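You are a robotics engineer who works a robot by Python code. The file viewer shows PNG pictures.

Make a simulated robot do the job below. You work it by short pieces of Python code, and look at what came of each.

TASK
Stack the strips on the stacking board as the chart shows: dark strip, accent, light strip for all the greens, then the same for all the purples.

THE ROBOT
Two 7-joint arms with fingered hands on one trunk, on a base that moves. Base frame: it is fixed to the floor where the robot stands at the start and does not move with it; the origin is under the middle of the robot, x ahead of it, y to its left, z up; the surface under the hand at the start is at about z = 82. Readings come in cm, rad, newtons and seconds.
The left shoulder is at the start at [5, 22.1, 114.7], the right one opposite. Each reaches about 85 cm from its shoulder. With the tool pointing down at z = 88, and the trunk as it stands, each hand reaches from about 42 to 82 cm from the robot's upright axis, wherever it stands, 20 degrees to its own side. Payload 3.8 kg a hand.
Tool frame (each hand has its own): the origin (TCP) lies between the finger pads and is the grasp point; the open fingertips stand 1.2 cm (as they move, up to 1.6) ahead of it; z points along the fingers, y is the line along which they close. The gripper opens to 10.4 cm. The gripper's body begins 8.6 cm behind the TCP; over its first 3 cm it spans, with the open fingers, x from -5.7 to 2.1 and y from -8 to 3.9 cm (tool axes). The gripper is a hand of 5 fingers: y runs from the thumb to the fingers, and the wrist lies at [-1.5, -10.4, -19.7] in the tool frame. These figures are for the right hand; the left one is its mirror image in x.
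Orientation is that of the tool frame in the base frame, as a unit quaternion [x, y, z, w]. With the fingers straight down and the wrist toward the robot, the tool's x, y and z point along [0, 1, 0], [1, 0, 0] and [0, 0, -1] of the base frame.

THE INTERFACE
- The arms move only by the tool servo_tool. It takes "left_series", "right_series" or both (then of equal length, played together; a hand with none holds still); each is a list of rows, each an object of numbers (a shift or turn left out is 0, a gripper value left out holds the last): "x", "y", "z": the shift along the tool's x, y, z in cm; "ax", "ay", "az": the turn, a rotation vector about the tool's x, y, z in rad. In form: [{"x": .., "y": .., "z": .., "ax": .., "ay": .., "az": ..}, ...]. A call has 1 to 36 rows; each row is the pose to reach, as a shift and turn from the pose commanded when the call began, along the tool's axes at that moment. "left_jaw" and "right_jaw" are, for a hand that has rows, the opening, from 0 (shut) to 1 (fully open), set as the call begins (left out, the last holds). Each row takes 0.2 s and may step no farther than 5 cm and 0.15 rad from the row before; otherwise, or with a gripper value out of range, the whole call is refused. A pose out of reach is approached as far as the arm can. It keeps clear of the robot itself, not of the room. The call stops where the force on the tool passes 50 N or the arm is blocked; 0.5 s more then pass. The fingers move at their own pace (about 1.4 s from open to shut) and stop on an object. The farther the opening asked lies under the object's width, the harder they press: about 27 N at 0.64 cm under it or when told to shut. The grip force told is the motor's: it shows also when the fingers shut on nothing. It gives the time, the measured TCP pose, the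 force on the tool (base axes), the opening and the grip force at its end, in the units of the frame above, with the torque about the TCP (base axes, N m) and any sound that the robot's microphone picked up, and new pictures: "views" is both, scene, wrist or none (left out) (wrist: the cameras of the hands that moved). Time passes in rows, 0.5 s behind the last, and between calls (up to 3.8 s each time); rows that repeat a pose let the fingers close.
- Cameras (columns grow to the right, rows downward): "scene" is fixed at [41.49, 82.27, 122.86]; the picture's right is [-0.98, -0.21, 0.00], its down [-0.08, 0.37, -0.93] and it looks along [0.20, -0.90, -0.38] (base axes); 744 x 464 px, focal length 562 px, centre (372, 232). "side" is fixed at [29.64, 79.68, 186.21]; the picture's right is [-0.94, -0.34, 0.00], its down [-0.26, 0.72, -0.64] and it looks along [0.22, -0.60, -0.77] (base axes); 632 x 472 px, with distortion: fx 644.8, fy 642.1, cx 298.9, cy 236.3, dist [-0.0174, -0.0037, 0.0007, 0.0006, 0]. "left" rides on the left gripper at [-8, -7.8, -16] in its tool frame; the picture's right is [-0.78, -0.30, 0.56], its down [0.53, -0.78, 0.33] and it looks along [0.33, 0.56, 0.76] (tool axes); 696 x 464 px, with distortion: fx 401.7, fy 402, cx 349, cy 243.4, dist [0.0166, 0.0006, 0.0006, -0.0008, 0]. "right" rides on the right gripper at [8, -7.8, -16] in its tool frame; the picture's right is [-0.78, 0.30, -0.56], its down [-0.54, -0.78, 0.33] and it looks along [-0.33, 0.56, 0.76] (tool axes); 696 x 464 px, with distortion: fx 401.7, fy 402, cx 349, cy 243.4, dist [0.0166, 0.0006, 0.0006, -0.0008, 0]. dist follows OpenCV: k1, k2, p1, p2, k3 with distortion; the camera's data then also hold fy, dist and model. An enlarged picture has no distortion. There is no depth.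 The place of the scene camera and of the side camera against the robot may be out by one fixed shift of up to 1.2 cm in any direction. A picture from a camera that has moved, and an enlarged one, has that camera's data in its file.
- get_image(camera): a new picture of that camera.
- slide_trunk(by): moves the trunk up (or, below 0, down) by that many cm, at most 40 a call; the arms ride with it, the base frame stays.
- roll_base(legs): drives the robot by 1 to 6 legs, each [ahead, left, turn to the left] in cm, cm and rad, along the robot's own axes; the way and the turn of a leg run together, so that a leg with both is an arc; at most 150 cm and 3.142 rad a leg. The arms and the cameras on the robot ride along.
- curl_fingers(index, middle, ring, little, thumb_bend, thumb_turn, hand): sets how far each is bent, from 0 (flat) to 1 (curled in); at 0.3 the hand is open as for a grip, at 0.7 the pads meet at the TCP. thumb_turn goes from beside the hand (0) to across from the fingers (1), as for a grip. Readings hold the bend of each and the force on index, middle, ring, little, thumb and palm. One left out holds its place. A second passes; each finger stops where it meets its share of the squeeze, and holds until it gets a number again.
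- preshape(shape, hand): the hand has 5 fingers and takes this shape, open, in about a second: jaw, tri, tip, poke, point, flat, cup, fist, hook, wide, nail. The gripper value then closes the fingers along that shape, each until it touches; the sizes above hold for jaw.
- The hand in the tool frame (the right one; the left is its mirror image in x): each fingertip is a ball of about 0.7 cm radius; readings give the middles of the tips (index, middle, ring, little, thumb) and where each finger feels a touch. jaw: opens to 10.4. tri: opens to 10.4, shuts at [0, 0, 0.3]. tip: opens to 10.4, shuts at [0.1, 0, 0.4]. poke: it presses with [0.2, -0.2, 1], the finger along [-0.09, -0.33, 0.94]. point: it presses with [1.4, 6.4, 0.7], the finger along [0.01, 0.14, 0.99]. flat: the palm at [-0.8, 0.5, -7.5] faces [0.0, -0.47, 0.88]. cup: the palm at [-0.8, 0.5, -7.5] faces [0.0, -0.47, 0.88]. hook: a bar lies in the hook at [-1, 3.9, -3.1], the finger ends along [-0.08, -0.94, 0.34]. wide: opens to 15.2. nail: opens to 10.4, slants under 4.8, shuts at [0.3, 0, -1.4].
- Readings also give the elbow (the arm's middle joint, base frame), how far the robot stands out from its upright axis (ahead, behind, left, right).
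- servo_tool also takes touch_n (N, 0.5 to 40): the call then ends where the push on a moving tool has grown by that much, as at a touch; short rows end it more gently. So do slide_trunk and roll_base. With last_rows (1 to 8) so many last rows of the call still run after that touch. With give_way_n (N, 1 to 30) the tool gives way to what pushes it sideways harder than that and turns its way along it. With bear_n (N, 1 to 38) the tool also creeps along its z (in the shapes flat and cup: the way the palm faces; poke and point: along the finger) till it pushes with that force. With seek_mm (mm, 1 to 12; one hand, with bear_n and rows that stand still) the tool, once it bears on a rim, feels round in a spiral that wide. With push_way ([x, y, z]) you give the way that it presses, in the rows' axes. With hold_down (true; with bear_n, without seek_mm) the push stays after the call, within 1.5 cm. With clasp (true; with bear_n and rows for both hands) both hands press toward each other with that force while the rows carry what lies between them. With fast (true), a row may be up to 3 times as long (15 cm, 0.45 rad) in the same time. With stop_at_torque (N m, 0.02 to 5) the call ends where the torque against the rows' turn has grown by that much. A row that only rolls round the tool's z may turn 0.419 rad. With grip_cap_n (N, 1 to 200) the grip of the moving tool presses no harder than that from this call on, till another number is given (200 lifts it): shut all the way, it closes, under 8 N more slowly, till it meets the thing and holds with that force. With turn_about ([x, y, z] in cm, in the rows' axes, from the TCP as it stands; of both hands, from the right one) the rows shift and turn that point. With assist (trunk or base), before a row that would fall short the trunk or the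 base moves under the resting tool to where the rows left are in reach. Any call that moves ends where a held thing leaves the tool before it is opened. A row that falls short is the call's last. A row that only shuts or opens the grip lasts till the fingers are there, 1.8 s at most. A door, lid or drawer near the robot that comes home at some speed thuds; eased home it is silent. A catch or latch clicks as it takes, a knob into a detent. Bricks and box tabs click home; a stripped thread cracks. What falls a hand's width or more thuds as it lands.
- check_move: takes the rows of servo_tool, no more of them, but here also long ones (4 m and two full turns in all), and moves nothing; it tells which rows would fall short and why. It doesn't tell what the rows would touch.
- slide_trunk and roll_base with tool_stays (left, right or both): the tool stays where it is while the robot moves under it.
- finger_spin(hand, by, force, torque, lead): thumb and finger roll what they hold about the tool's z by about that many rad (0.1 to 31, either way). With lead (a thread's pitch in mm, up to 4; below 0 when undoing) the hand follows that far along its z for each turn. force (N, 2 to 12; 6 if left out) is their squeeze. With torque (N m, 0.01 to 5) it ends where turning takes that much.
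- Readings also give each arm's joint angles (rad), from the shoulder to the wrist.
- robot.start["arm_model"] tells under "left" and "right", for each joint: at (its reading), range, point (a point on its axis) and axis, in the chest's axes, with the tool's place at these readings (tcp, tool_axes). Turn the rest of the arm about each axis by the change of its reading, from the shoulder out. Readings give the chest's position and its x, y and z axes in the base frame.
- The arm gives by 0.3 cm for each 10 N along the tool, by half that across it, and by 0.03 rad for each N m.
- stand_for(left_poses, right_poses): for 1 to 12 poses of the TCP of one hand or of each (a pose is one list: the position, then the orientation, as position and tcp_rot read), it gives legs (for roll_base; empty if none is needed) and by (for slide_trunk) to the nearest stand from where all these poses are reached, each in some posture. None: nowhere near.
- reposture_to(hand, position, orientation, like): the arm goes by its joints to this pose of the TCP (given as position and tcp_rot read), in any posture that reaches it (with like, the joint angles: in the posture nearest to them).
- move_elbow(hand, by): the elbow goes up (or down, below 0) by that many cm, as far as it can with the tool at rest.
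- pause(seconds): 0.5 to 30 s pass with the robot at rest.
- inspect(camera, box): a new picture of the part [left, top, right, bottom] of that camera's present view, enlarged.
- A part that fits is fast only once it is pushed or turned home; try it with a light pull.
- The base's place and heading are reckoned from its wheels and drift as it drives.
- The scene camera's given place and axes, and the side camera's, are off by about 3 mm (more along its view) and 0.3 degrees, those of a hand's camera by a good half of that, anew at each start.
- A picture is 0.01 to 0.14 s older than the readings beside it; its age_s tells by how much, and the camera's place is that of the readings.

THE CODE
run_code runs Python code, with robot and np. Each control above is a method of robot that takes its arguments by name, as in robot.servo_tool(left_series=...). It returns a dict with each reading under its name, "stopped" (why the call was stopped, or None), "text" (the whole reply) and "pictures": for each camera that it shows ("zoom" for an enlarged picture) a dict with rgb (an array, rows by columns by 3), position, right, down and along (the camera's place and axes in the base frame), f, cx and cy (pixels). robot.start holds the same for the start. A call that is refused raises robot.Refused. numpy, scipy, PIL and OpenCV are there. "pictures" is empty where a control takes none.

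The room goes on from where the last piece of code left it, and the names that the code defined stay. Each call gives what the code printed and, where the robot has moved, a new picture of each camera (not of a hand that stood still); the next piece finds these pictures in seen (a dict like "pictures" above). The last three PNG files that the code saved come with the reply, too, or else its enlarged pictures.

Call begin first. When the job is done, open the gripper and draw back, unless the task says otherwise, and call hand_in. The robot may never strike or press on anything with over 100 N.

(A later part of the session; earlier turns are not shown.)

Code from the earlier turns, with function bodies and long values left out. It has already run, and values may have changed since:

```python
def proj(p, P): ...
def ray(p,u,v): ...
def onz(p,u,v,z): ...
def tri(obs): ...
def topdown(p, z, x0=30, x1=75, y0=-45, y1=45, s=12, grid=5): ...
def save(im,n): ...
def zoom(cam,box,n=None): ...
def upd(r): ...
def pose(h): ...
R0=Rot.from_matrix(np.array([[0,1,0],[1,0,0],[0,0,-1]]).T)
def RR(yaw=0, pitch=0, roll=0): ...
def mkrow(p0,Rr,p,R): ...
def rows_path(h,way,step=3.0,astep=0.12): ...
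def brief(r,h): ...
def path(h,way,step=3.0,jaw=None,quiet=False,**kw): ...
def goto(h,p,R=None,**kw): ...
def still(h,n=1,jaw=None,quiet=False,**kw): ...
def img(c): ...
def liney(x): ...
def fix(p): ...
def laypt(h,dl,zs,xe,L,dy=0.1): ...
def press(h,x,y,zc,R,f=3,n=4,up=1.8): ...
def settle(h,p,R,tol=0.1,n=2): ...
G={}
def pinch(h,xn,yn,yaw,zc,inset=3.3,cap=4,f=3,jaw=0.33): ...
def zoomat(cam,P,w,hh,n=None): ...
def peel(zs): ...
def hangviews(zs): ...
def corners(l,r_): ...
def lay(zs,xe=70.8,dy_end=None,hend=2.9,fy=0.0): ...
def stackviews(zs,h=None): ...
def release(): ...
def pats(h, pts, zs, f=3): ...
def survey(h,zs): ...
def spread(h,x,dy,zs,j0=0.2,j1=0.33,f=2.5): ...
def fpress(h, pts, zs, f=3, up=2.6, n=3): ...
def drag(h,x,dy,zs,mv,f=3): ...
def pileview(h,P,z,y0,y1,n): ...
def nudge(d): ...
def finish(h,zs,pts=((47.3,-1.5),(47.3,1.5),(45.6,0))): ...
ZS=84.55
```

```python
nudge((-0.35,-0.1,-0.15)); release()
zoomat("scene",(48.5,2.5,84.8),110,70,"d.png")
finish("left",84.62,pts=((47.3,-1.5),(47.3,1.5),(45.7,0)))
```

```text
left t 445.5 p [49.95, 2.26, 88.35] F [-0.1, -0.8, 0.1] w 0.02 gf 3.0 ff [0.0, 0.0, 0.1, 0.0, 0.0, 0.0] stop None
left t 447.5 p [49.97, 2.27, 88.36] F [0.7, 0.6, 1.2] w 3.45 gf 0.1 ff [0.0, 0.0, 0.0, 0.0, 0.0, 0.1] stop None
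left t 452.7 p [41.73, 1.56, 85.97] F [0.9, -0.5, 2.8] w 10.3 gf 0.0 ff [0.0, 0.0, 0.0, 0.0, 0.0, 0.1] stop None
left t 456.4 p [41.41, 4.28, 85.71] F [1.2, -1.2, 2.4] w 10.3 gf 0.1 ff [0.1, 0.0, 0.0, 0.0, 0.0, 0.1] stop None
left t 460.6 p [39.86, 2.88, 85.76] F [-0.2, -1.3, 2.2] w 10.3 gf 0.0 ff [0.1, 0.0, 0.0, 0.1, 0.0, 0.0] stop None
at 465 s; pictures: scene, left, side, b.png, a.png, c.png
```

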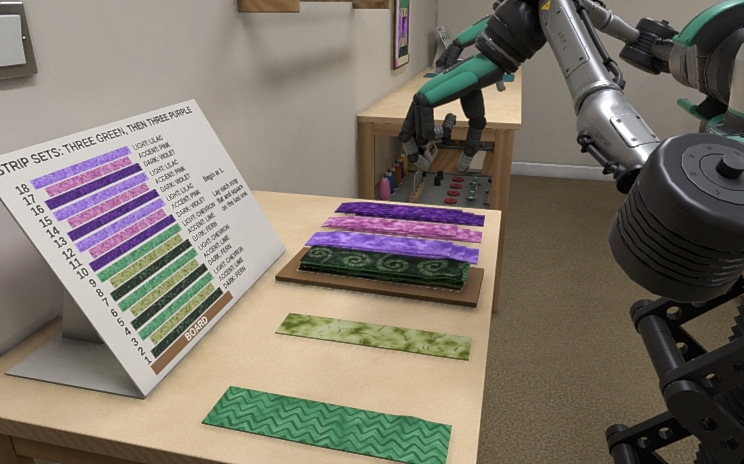

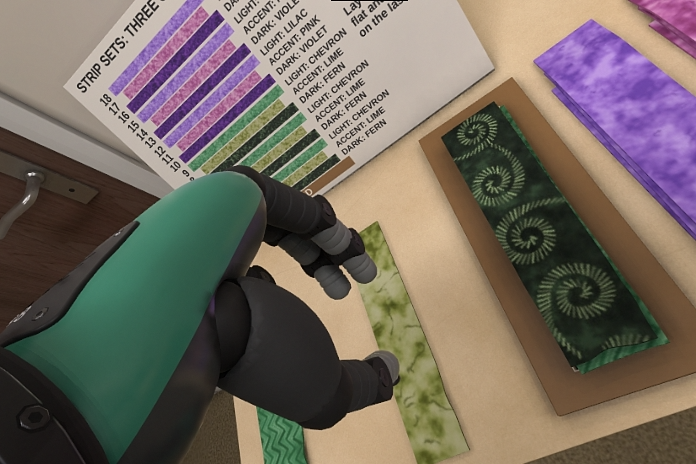

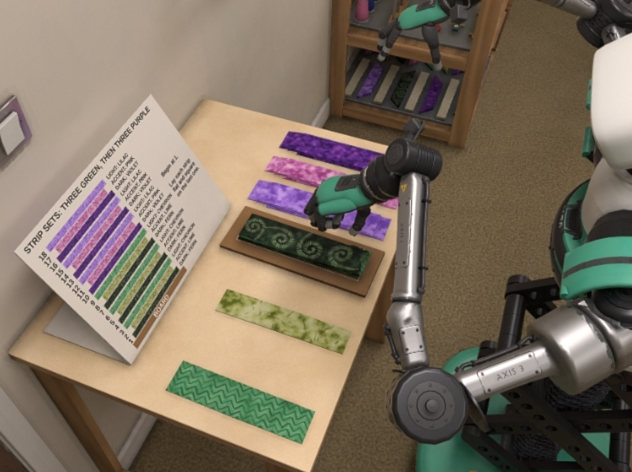

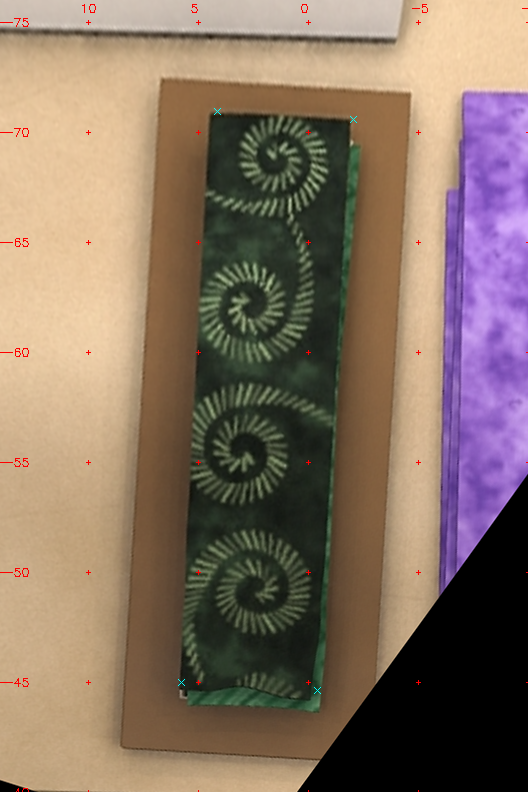

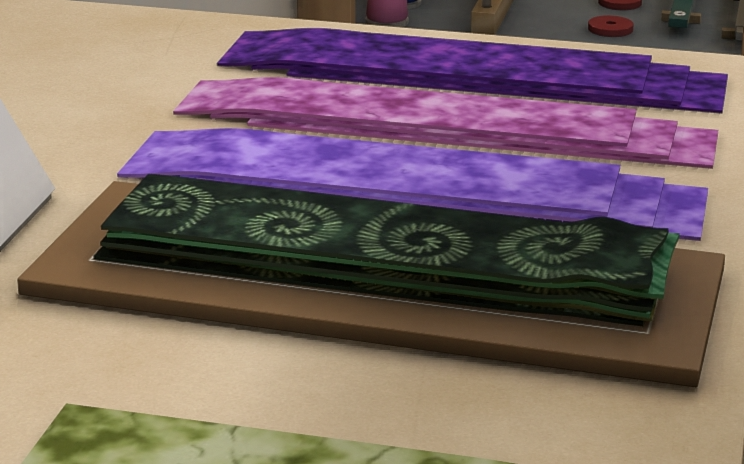

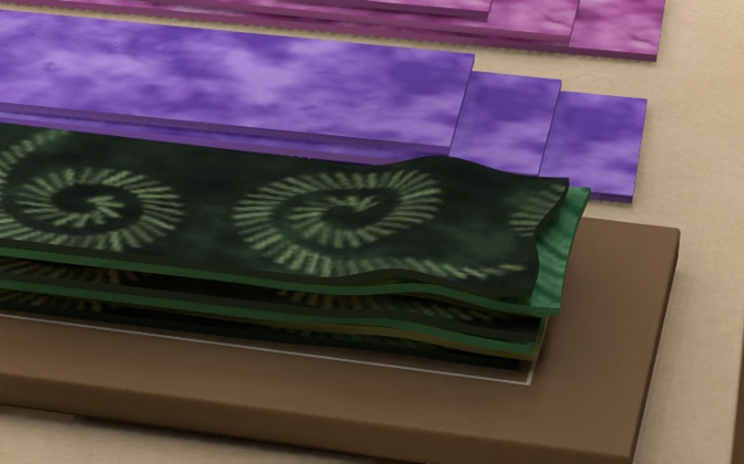

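```python
pinch("left",42.35,19.5,-1.7,83.4,inset=3.3,cap=3)
zoomat("scene",(50,19,86),200,125,"a.png")
```

```text
left t 471.7 p [45.79, 19.47, 83.33] F [1.2, 1.6, 4.9] w 3.39 gf 0.0 ff [0.1, 0.1, 0.0, 0.0, 0.0, 0.0] stop None
left t 474.0 p [45.58, 19.33, 83.44] F [-0.1, 0.0, 2.8] w 0.01 gf 3.0 ff [0.0, 0.1, 0.1, 0.1, 0.0, 0.0] stop None
inset 3.23 dy -0.07 [[-1.05, 0.34, 0.32], [0.81, 0.49, 0.47], [2.44, -0.55, -6.05], [3.59, -0.71, -6.57], [0.03, -1.2, 0.61]]
left t 475.9 p [46.15, 19.55, 87.45] F [-0.4, 0.2, 0.1] w 0.01 gf 2.9 ff [0.0, 0.0, 0.1, 0.1, 0.0, 0.1] stop None
at 476 s; pictures: scene, left, side, a.png
```

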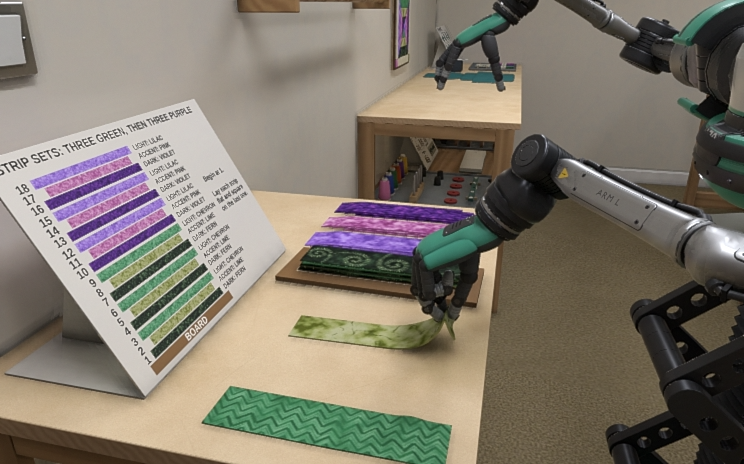

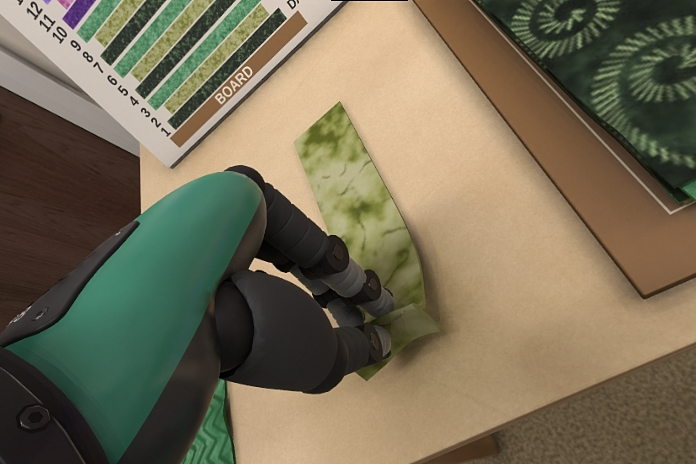

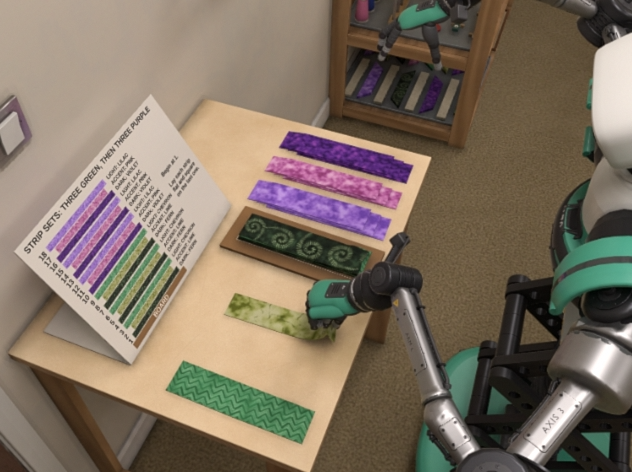

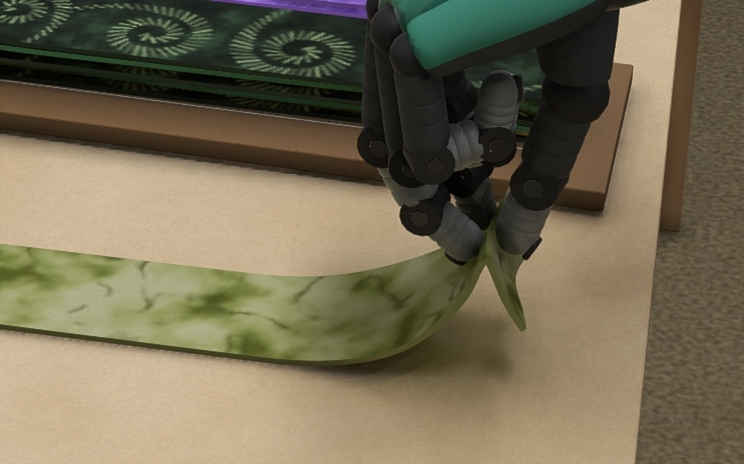

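```python
ZS=84.8
peel(ZS); upd(robot.pause(seconds=3)); Z=hangviews(ZS)
```

```text
left t 485.9 p [70.4, 1.3, 110.72] F [0.0, 0.2, -0.3] w 0.01 gf 2.6 ff [0.1, 0.0, 0.0, 0.0, 0.1, 0.1] stop None
at 489 s; pictures: scene, left, side, a.png, b.png, c.png
```

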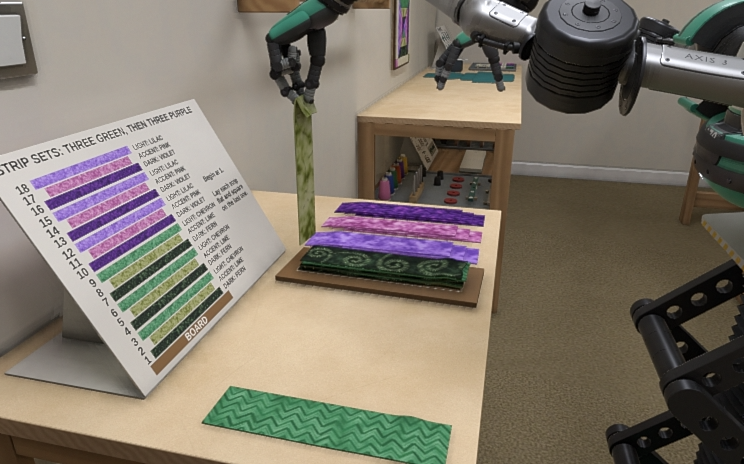

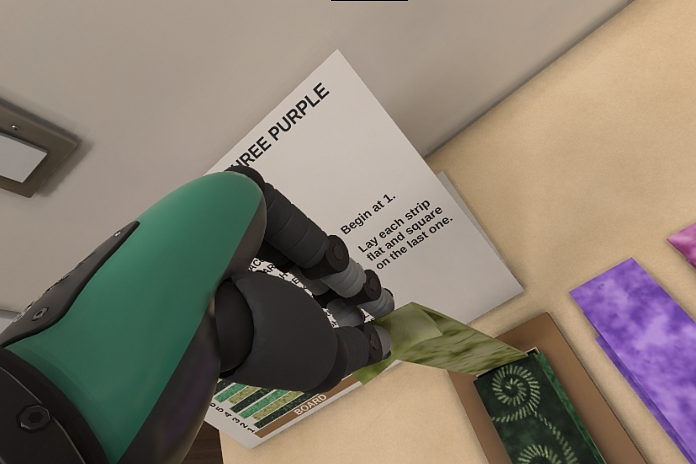

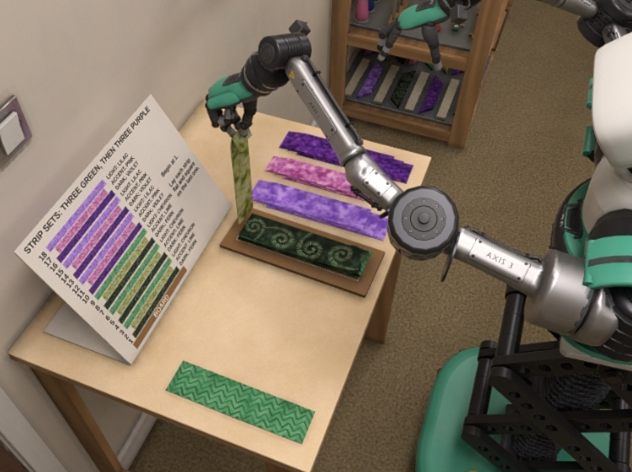

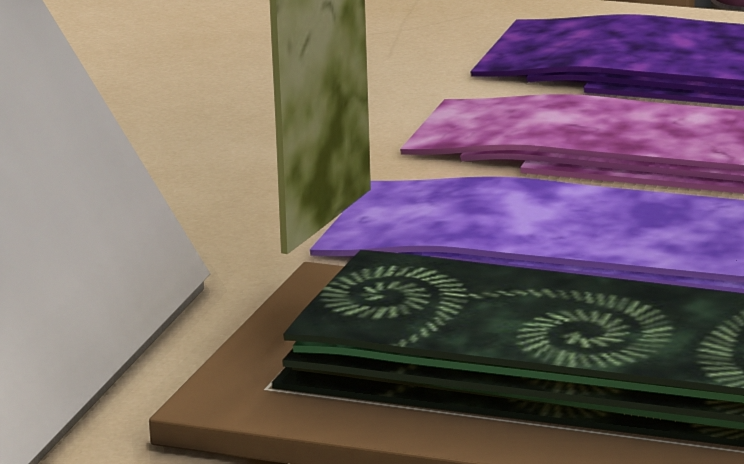

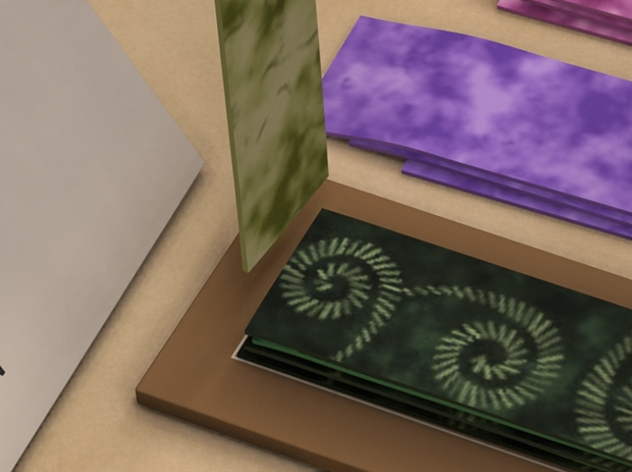

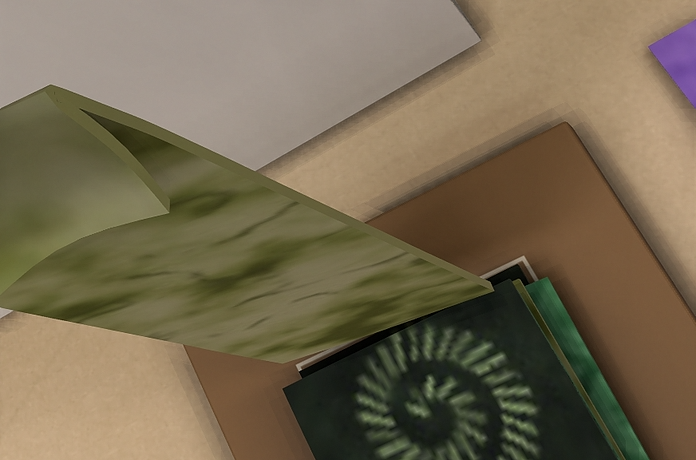

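```python
corners([(287,254),(248,272),(288,365)],[(371,188),(328,175),(493,291)])
print(tri([(Z["a"],285,332),(Z["b"],245,333),(Z["c"],283,389)]))
print(tri([(Z["a"],360,250),(Z["b"],322,209),(Z["c"],512,280)]))
lay(ZS+0.1,xe=70.6,fy=0.2,hend=3.6,dy_end=G["dy"]); stackviews(ZS)
```

```text
[70.67  3.62 87.18] [array([ 5., -1.]), array([-1.3,  1.9]), array([-2.3, -4.2])]
[69.77 -1.54 87.3 ] [array([ 3. , -1.3]), array([-2.2,  1.6]), array([ 0.4, -1.5])]
mid-tcp [ -0.18  -0.25 -23.48] yaw -9.8 width 5.24
(array([70.56,  4.58, 85.04]), [array([3. , 0.4]), array([-2.2, -0.4]), array([-0.3, -0.2])])
(array([70.25, -1.78, 85.04]), [array([ 4.4, -0.6]), array([-2.2,  1.1]), array([-1.2, -2.5])])
left t 499.5 p [50.44, 2.28, 89.31] F [0.4, -0.5, -0.1] w 0.01 gf 3.1 ff [0.0, 0.0, 0.0, 0.0, 0.0, 0.0] stop None
at 500 s; pictures: scene, left, side, a.png, b.png
```

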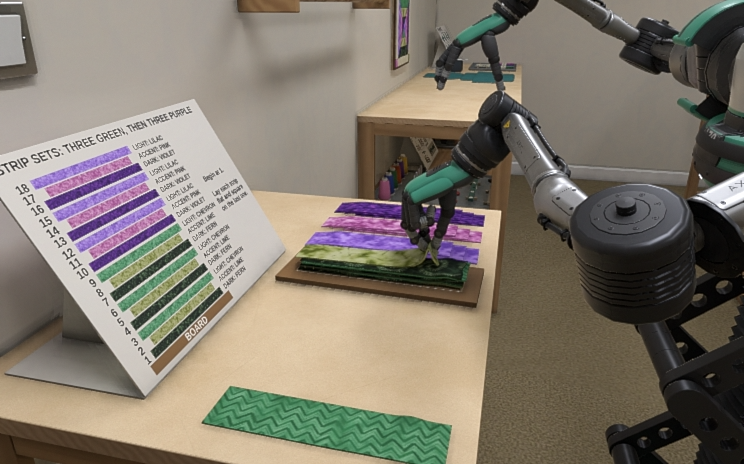

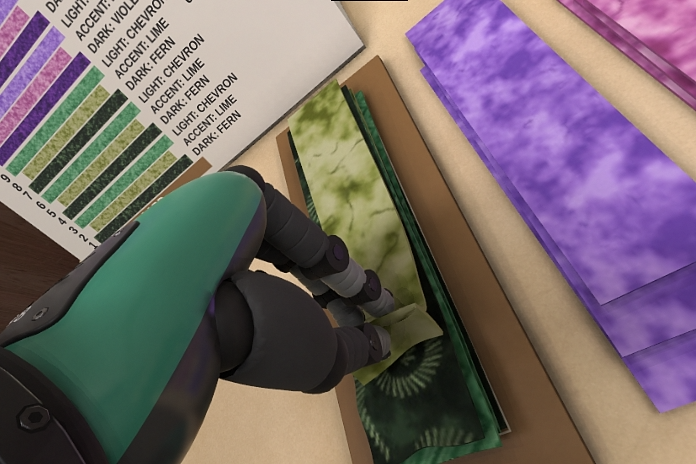

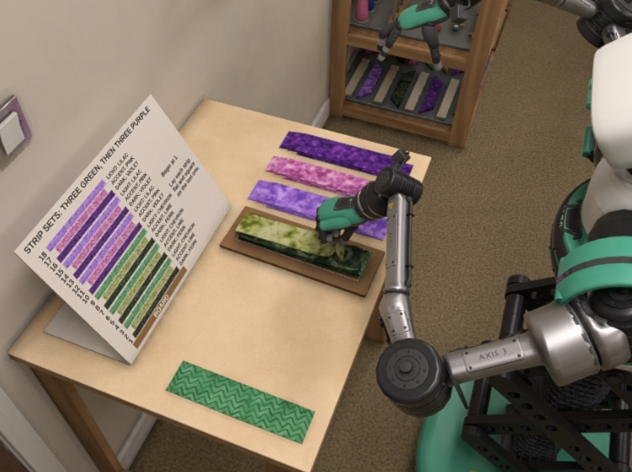

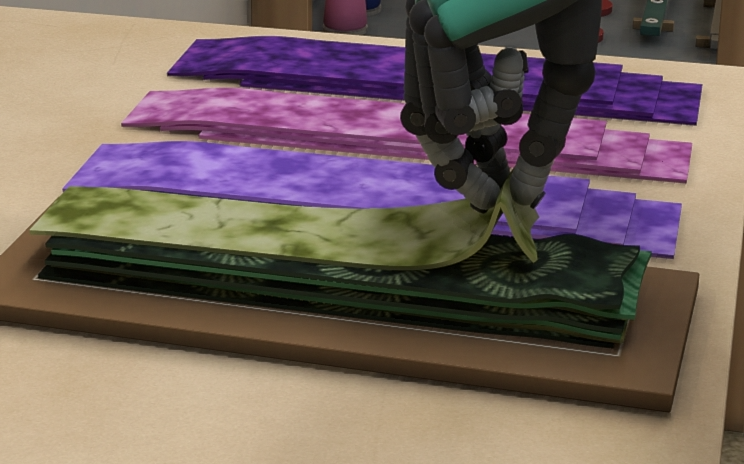

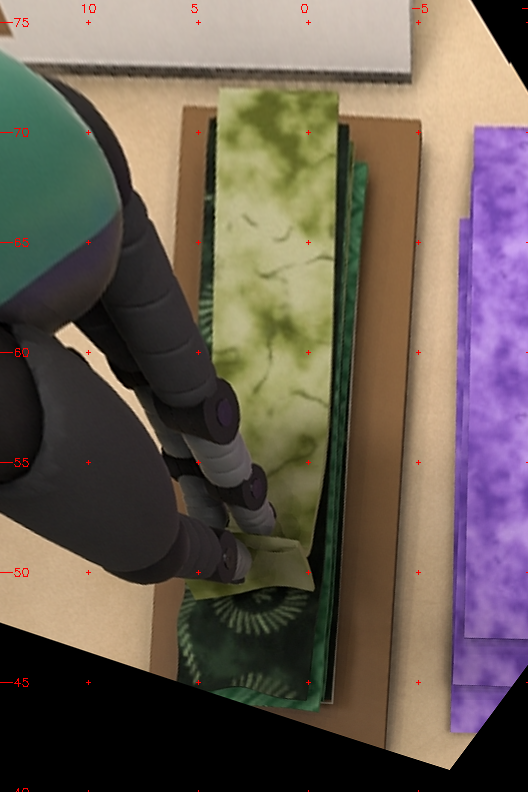

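```python
nudge((-1.1,0.25,-0.15)); release()
zoomat("scene",(58,2,85),220,130,"a.png")
zoomat("scene",(48.5,2.5,85),110,70,"c.png")
```

```text
left t 501.1 p [49.34, 2.32, 88.99] F [-0.2, 0.5, 0.4] w 0.01 gf 2.5 ff [0.1, 0.1, 0.1, 0.0, 0.0, 0.0] stop None
left t 503.1 p [49.34, 2.31, 89.01] F [0.1, -0.3, 0.1] w 3.76 gf 0.1 ff [0.0, 0.1, 0.1, 0.0, 0.0, 0.1] stop None
at 504 s; pictures: scene, left, side, a.png, c.png
```

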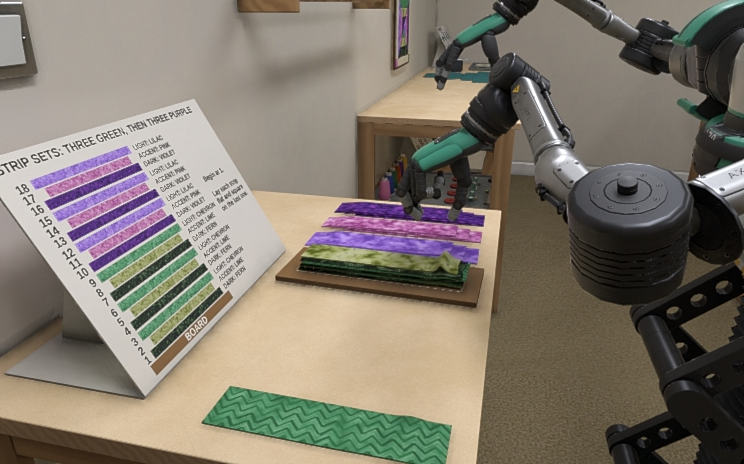

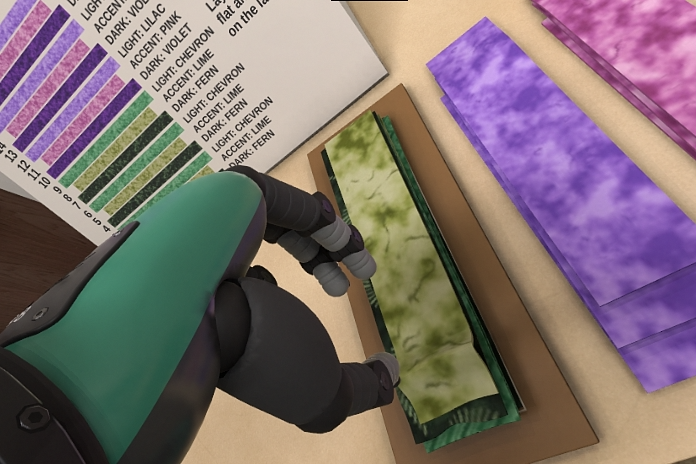

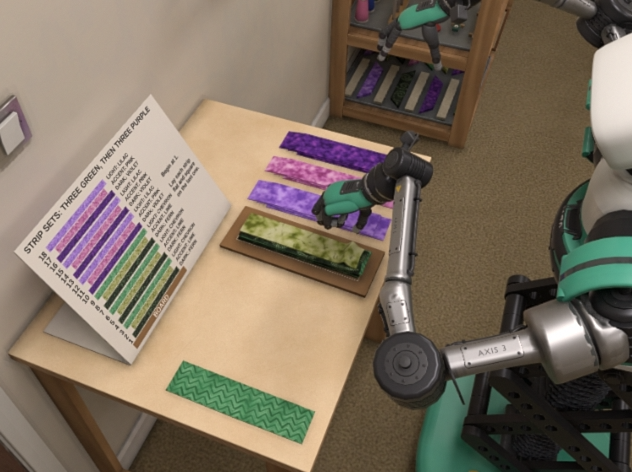

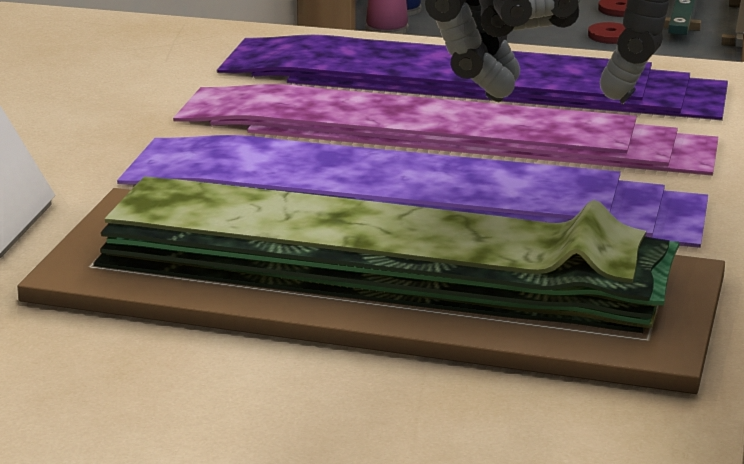

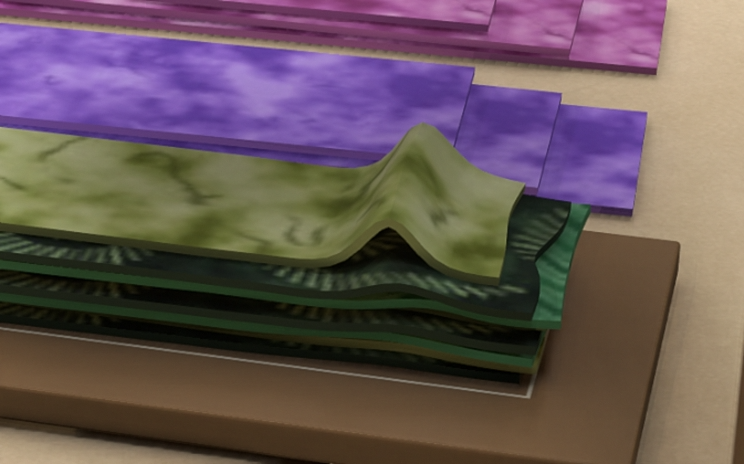

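```python
r=fpress("left",[(47.7,0)],84.9,up=2.6,n=4)
finish("left",84.87,pts=((47.3,-1.3),(47.3,1.3)))
```

```text
left t 508.7 p [42.06, 2.72, 86.11] F [0.5, -0.6, 1.9] w 10.32 gf 0.1 ff [0.0, 0.1, 0.0, 0.0, 0.0, 0.0] stop None
left t 513.0 p [41.54, 1.56, 86.12] F [1.2, 0.2, 1.0] w 10.29 gf 0.2 ff [0.0, 0.1, 0.0, 0.0, 0.0, 0.1] stop None
left t 517.5 p [41.46, 4.22, 86.02] F [-0.3, 0.7, 1.8] w 10.17 gf 0.0 ff [0.0, 0.0, 0.0, 0.0, 0.0, 0.0] stop None
at 522 s; pictures: scene, left, side, b.png, a.png, c.png
```

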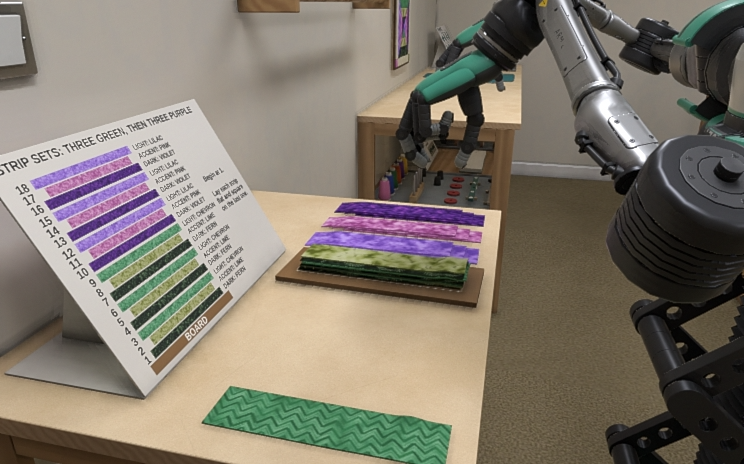

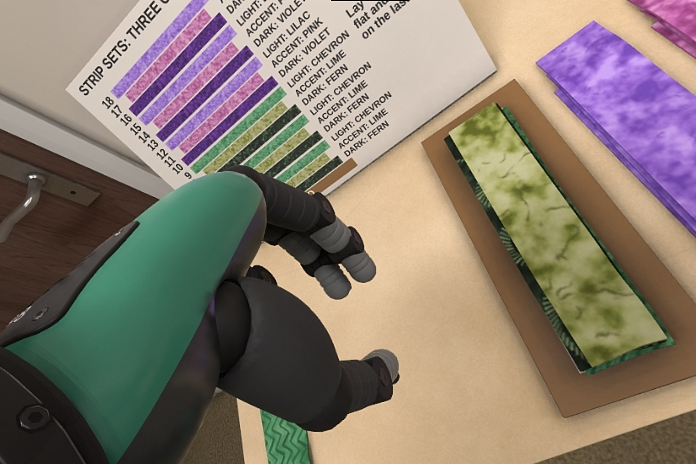

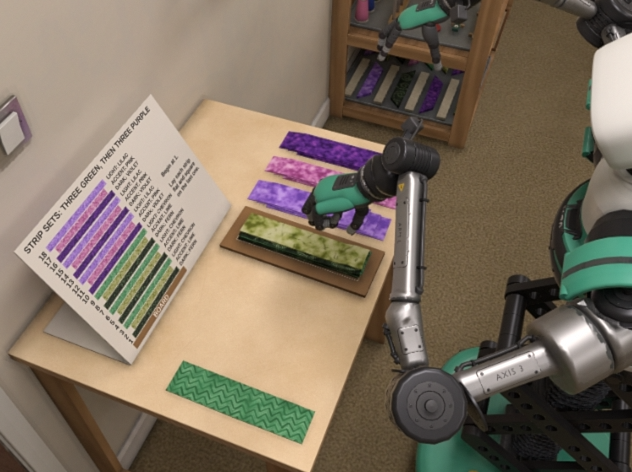

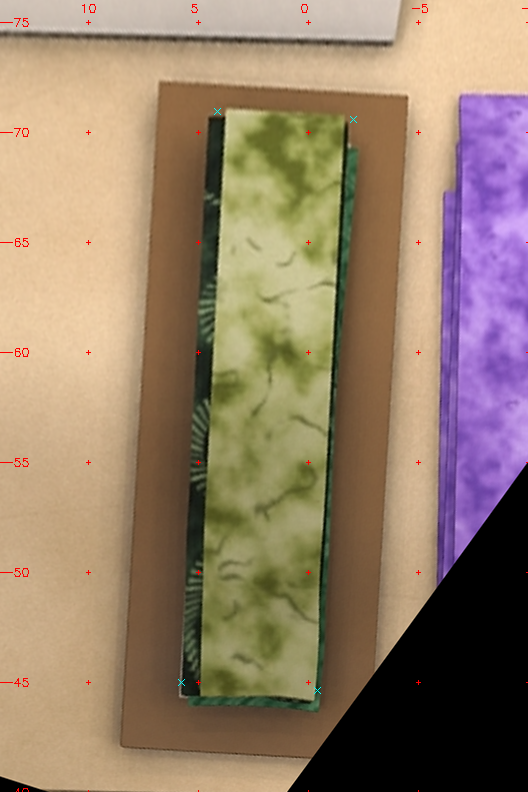

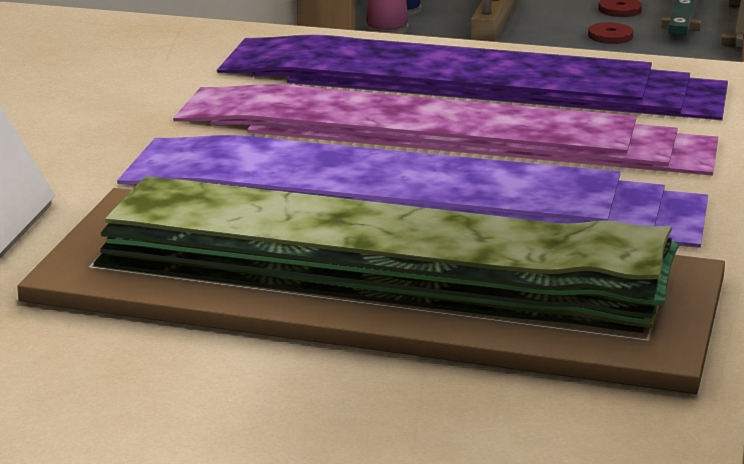

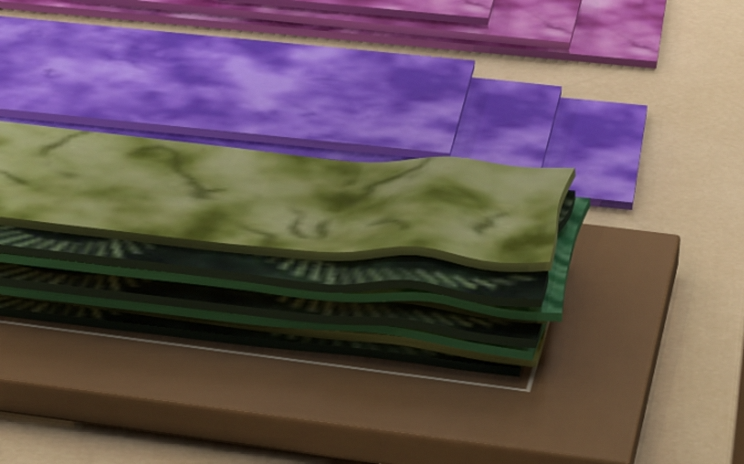

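```python
goto("left",(48,32,98),R0,quiet=True)
pinch("left",43.5,37.45,-2.1,83.4,inset=3.3,cap=3)
zoomat("scene",(51,36.7,86),240,150,"a.png")
```

```text
left t 528.2 p [46.75, 37.28, 83.32] F [0.1, 0.3, 4.1] w 3.51 gf 0.1 ff [0.1, 0.1, 0.0, 0.0, 0.0, 0.1] stop None
left t 530.7 p [46.7, 37.34, 83.45] F [-0.7, -0.7, 2.5] w 0.0 gf 3.0 ff [0.1, 0.1, 0.1, 0.1, 0.0, 0.1] stop None
inset 3.20 dy 0.01 [[-0.92, 0.47, 0.49], [0.87, 0.49, 0.51], [2.46, -0.7, -5.58], [3.58, -0.75, -6.32], [-0.06, -1.11, 0.34]]
left t 532.5 p [47.17, 37.42, 87.33] F [-0.3, -0.3, -1.2] w 0.0 gf 2.7 ff [0.0, 0.0, 0.0, 0.0, 0.1, 0.0] stop None
at 533 s; pictures: scene, left, side, a.png
```

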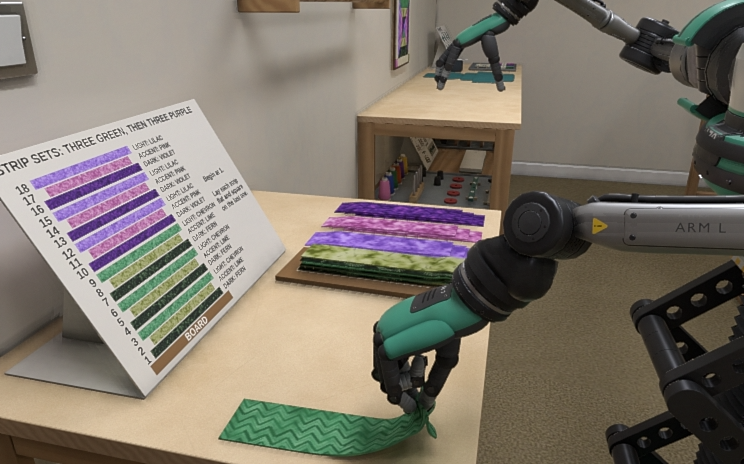

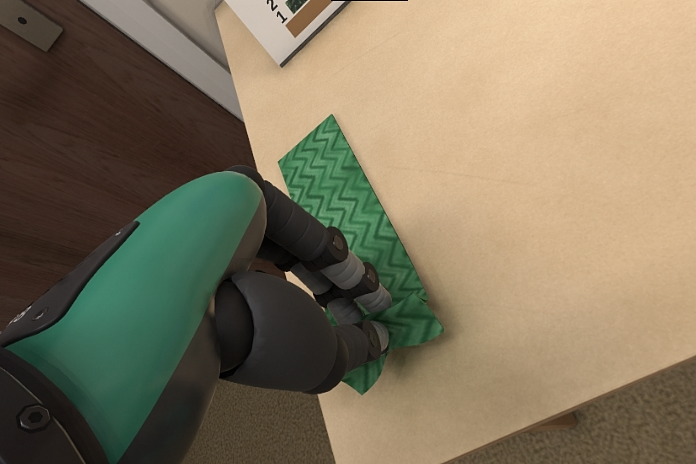

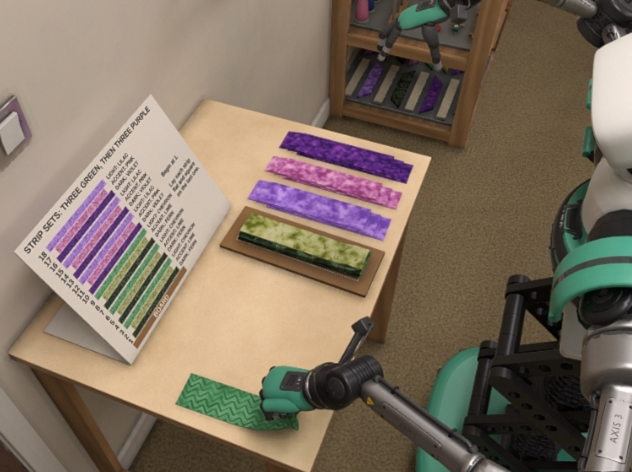

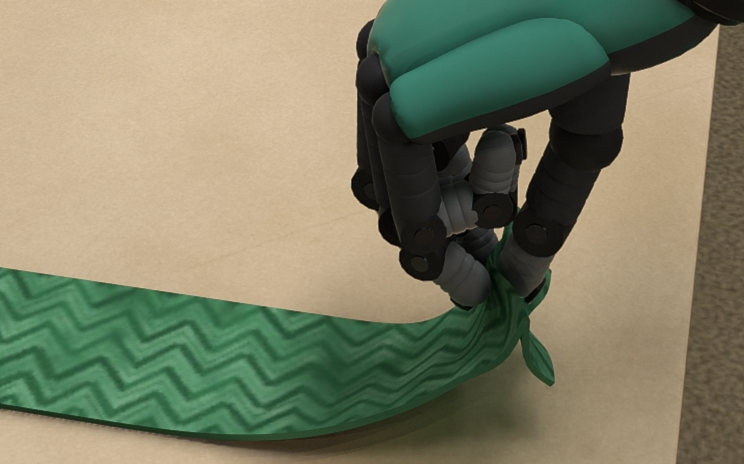

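```python
ZS=85.15
peel(ZS); upd(robot.pause(seconds=3)); Z=hangviews(ZS)
```

```text
left t 545.5 p [70.22, 1.02, 111.22] F [-0.1, -0.6, -0.2] w 0.0 gf 2.9 ff [0.0, 0.0, 0.1, 0.0, 0.0, 0.1] stop None
at 549 s; pictures: scene, left, side, a.png, b.png, c.png
```

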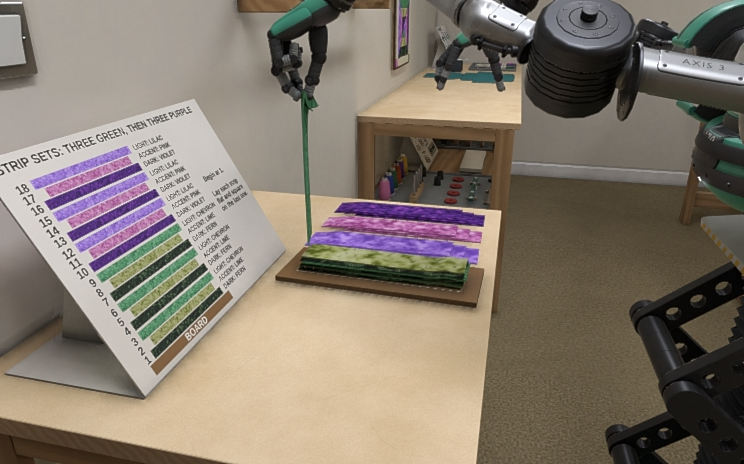

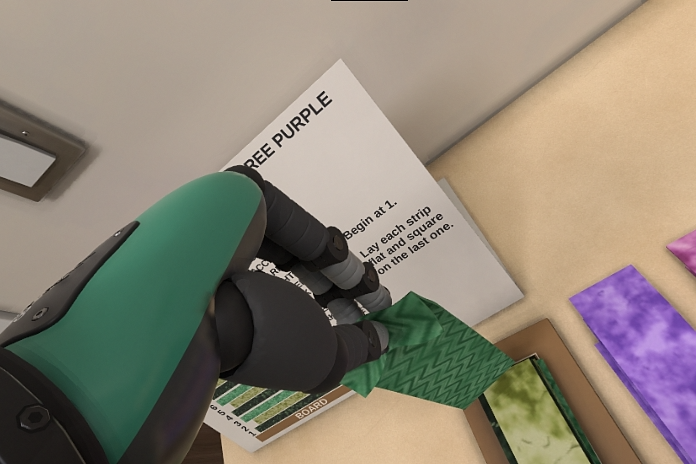

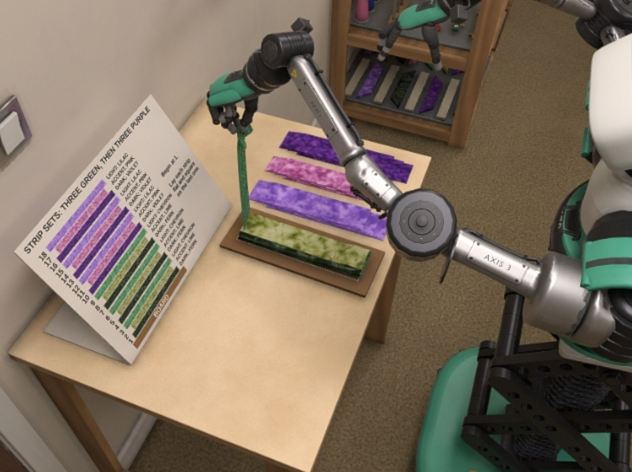

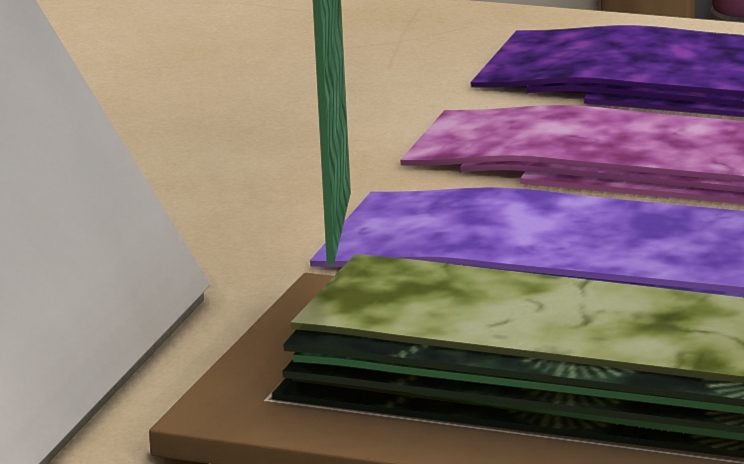

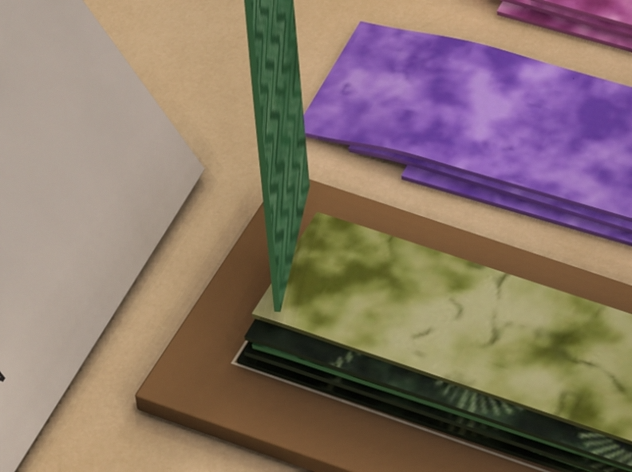

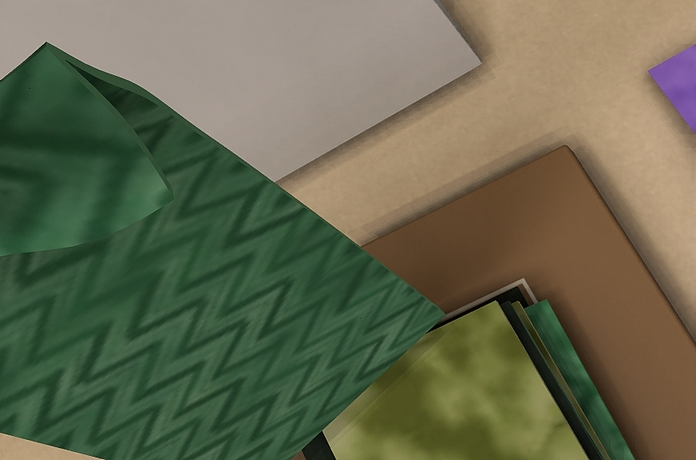

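```python
corners([(335,263),(281,312),(240,495)],[(351,193),(310,181),(444,316)])
lay(ZS+0.1,xe=70.6,fy=0.0,hend=3.5,dy_end=G["dy"]-0.2); stackviews(ZS)
```

```text
[68.62  5.52 88.28] [array([ 1.4, -2.1]), array([-4.3,  1.3]), array([4.6, 2.9])]
[70.13 -0.77 87.84] [array([ 3.5, -3.2]), array([-2.4,  3.8]), array([ 1.4, -3. ])]
mid-tcp [ -0.85   1.35 -23.17] yaw 13.5 width 6.48
left t 559.5 p [50.47, 2.2, 89.48] F [0.0, -1.3, 0.0] w 0.0 gf 3.0 ff [0.0, 0.0, 0.1, 0.0, 0.1, 0.0] stop None
at 560 s; pictures: scene, left, side, a.png, b.png
```

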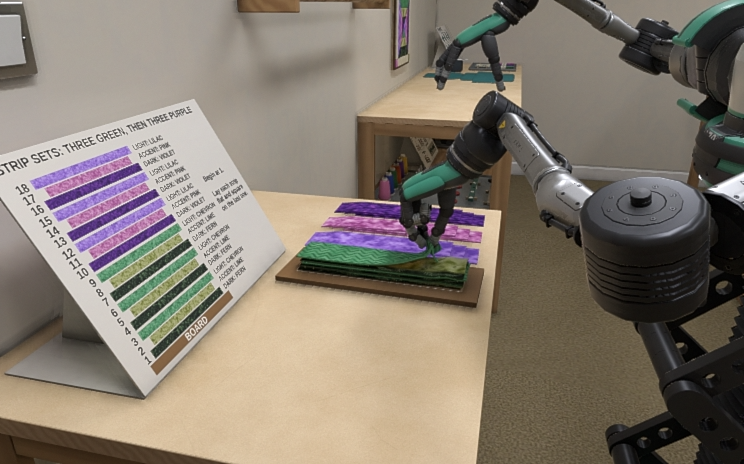

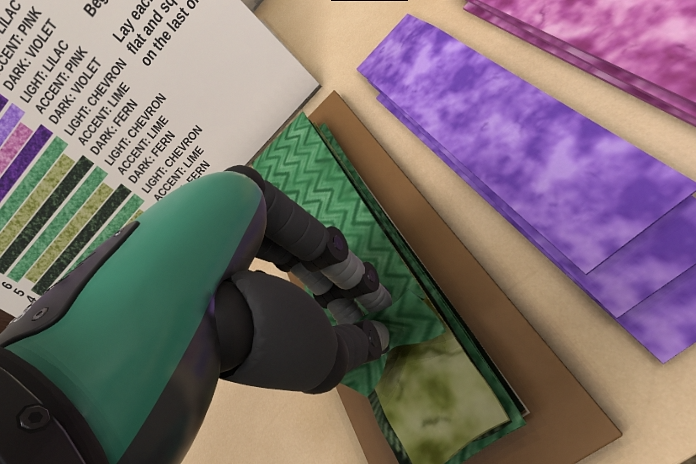

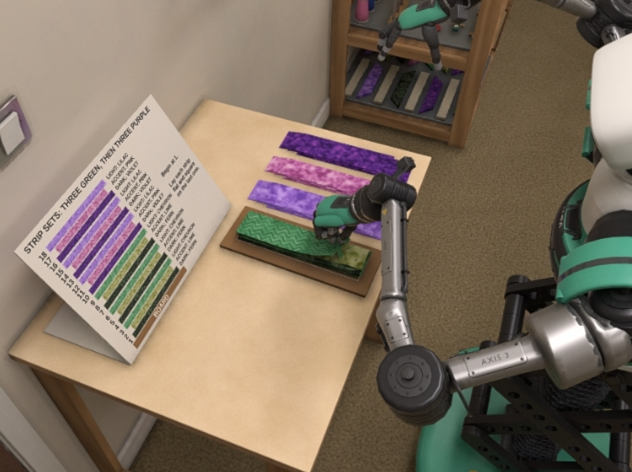

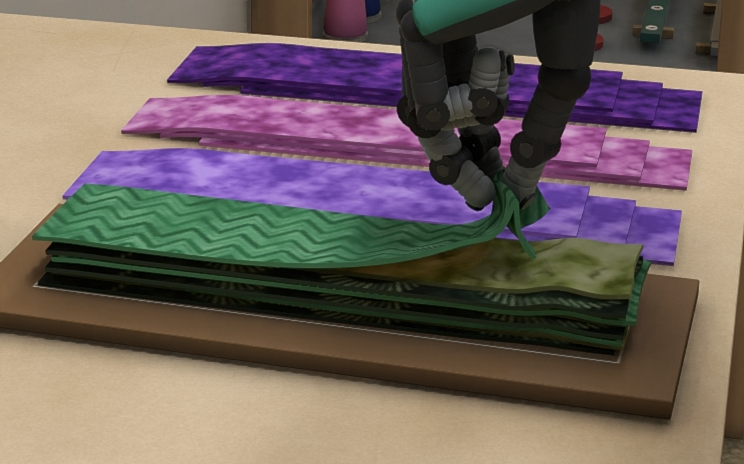

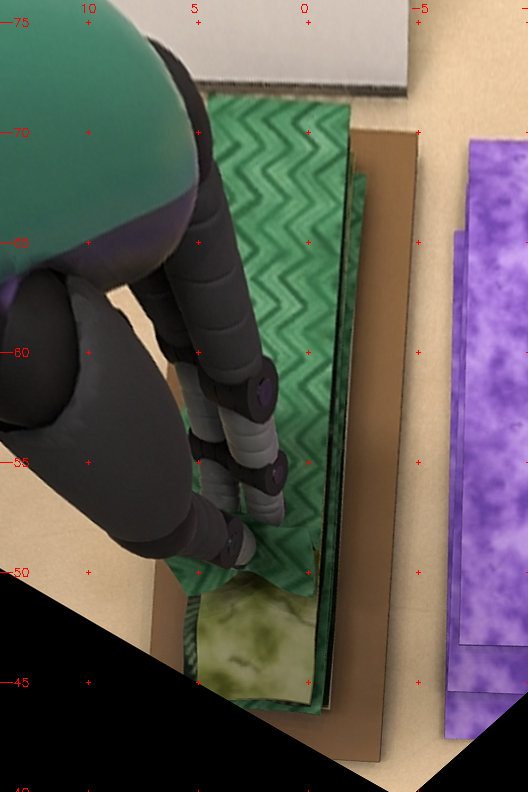

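```python
nudge((-0.65,0.0,-0.2)); release()
zoomat("scene",(58,2,85),220,130,"a.png")
zoomat("scene",(48.5,2.5,85),110,70,"c.png")
```

```text
left t 560.6 p [49.97, 2.11, 89.25] F [-0.2, -0.6, -0.7] w 0.0 gf 2.4 ff [0.1, 0.0, 0.0, 0.0, 0.0, 0.0] stop None
left t 562.6 p [49.94, 2.07, 89.24] F [0.5, 0.6, -0.2] w 3.53 gf 0.2 ff [0.0, 0.1, 0.0, 0.0, 0.0, 0.0] stop None
at 564 s; pictures: scene, left, side, a.png, c.png
```

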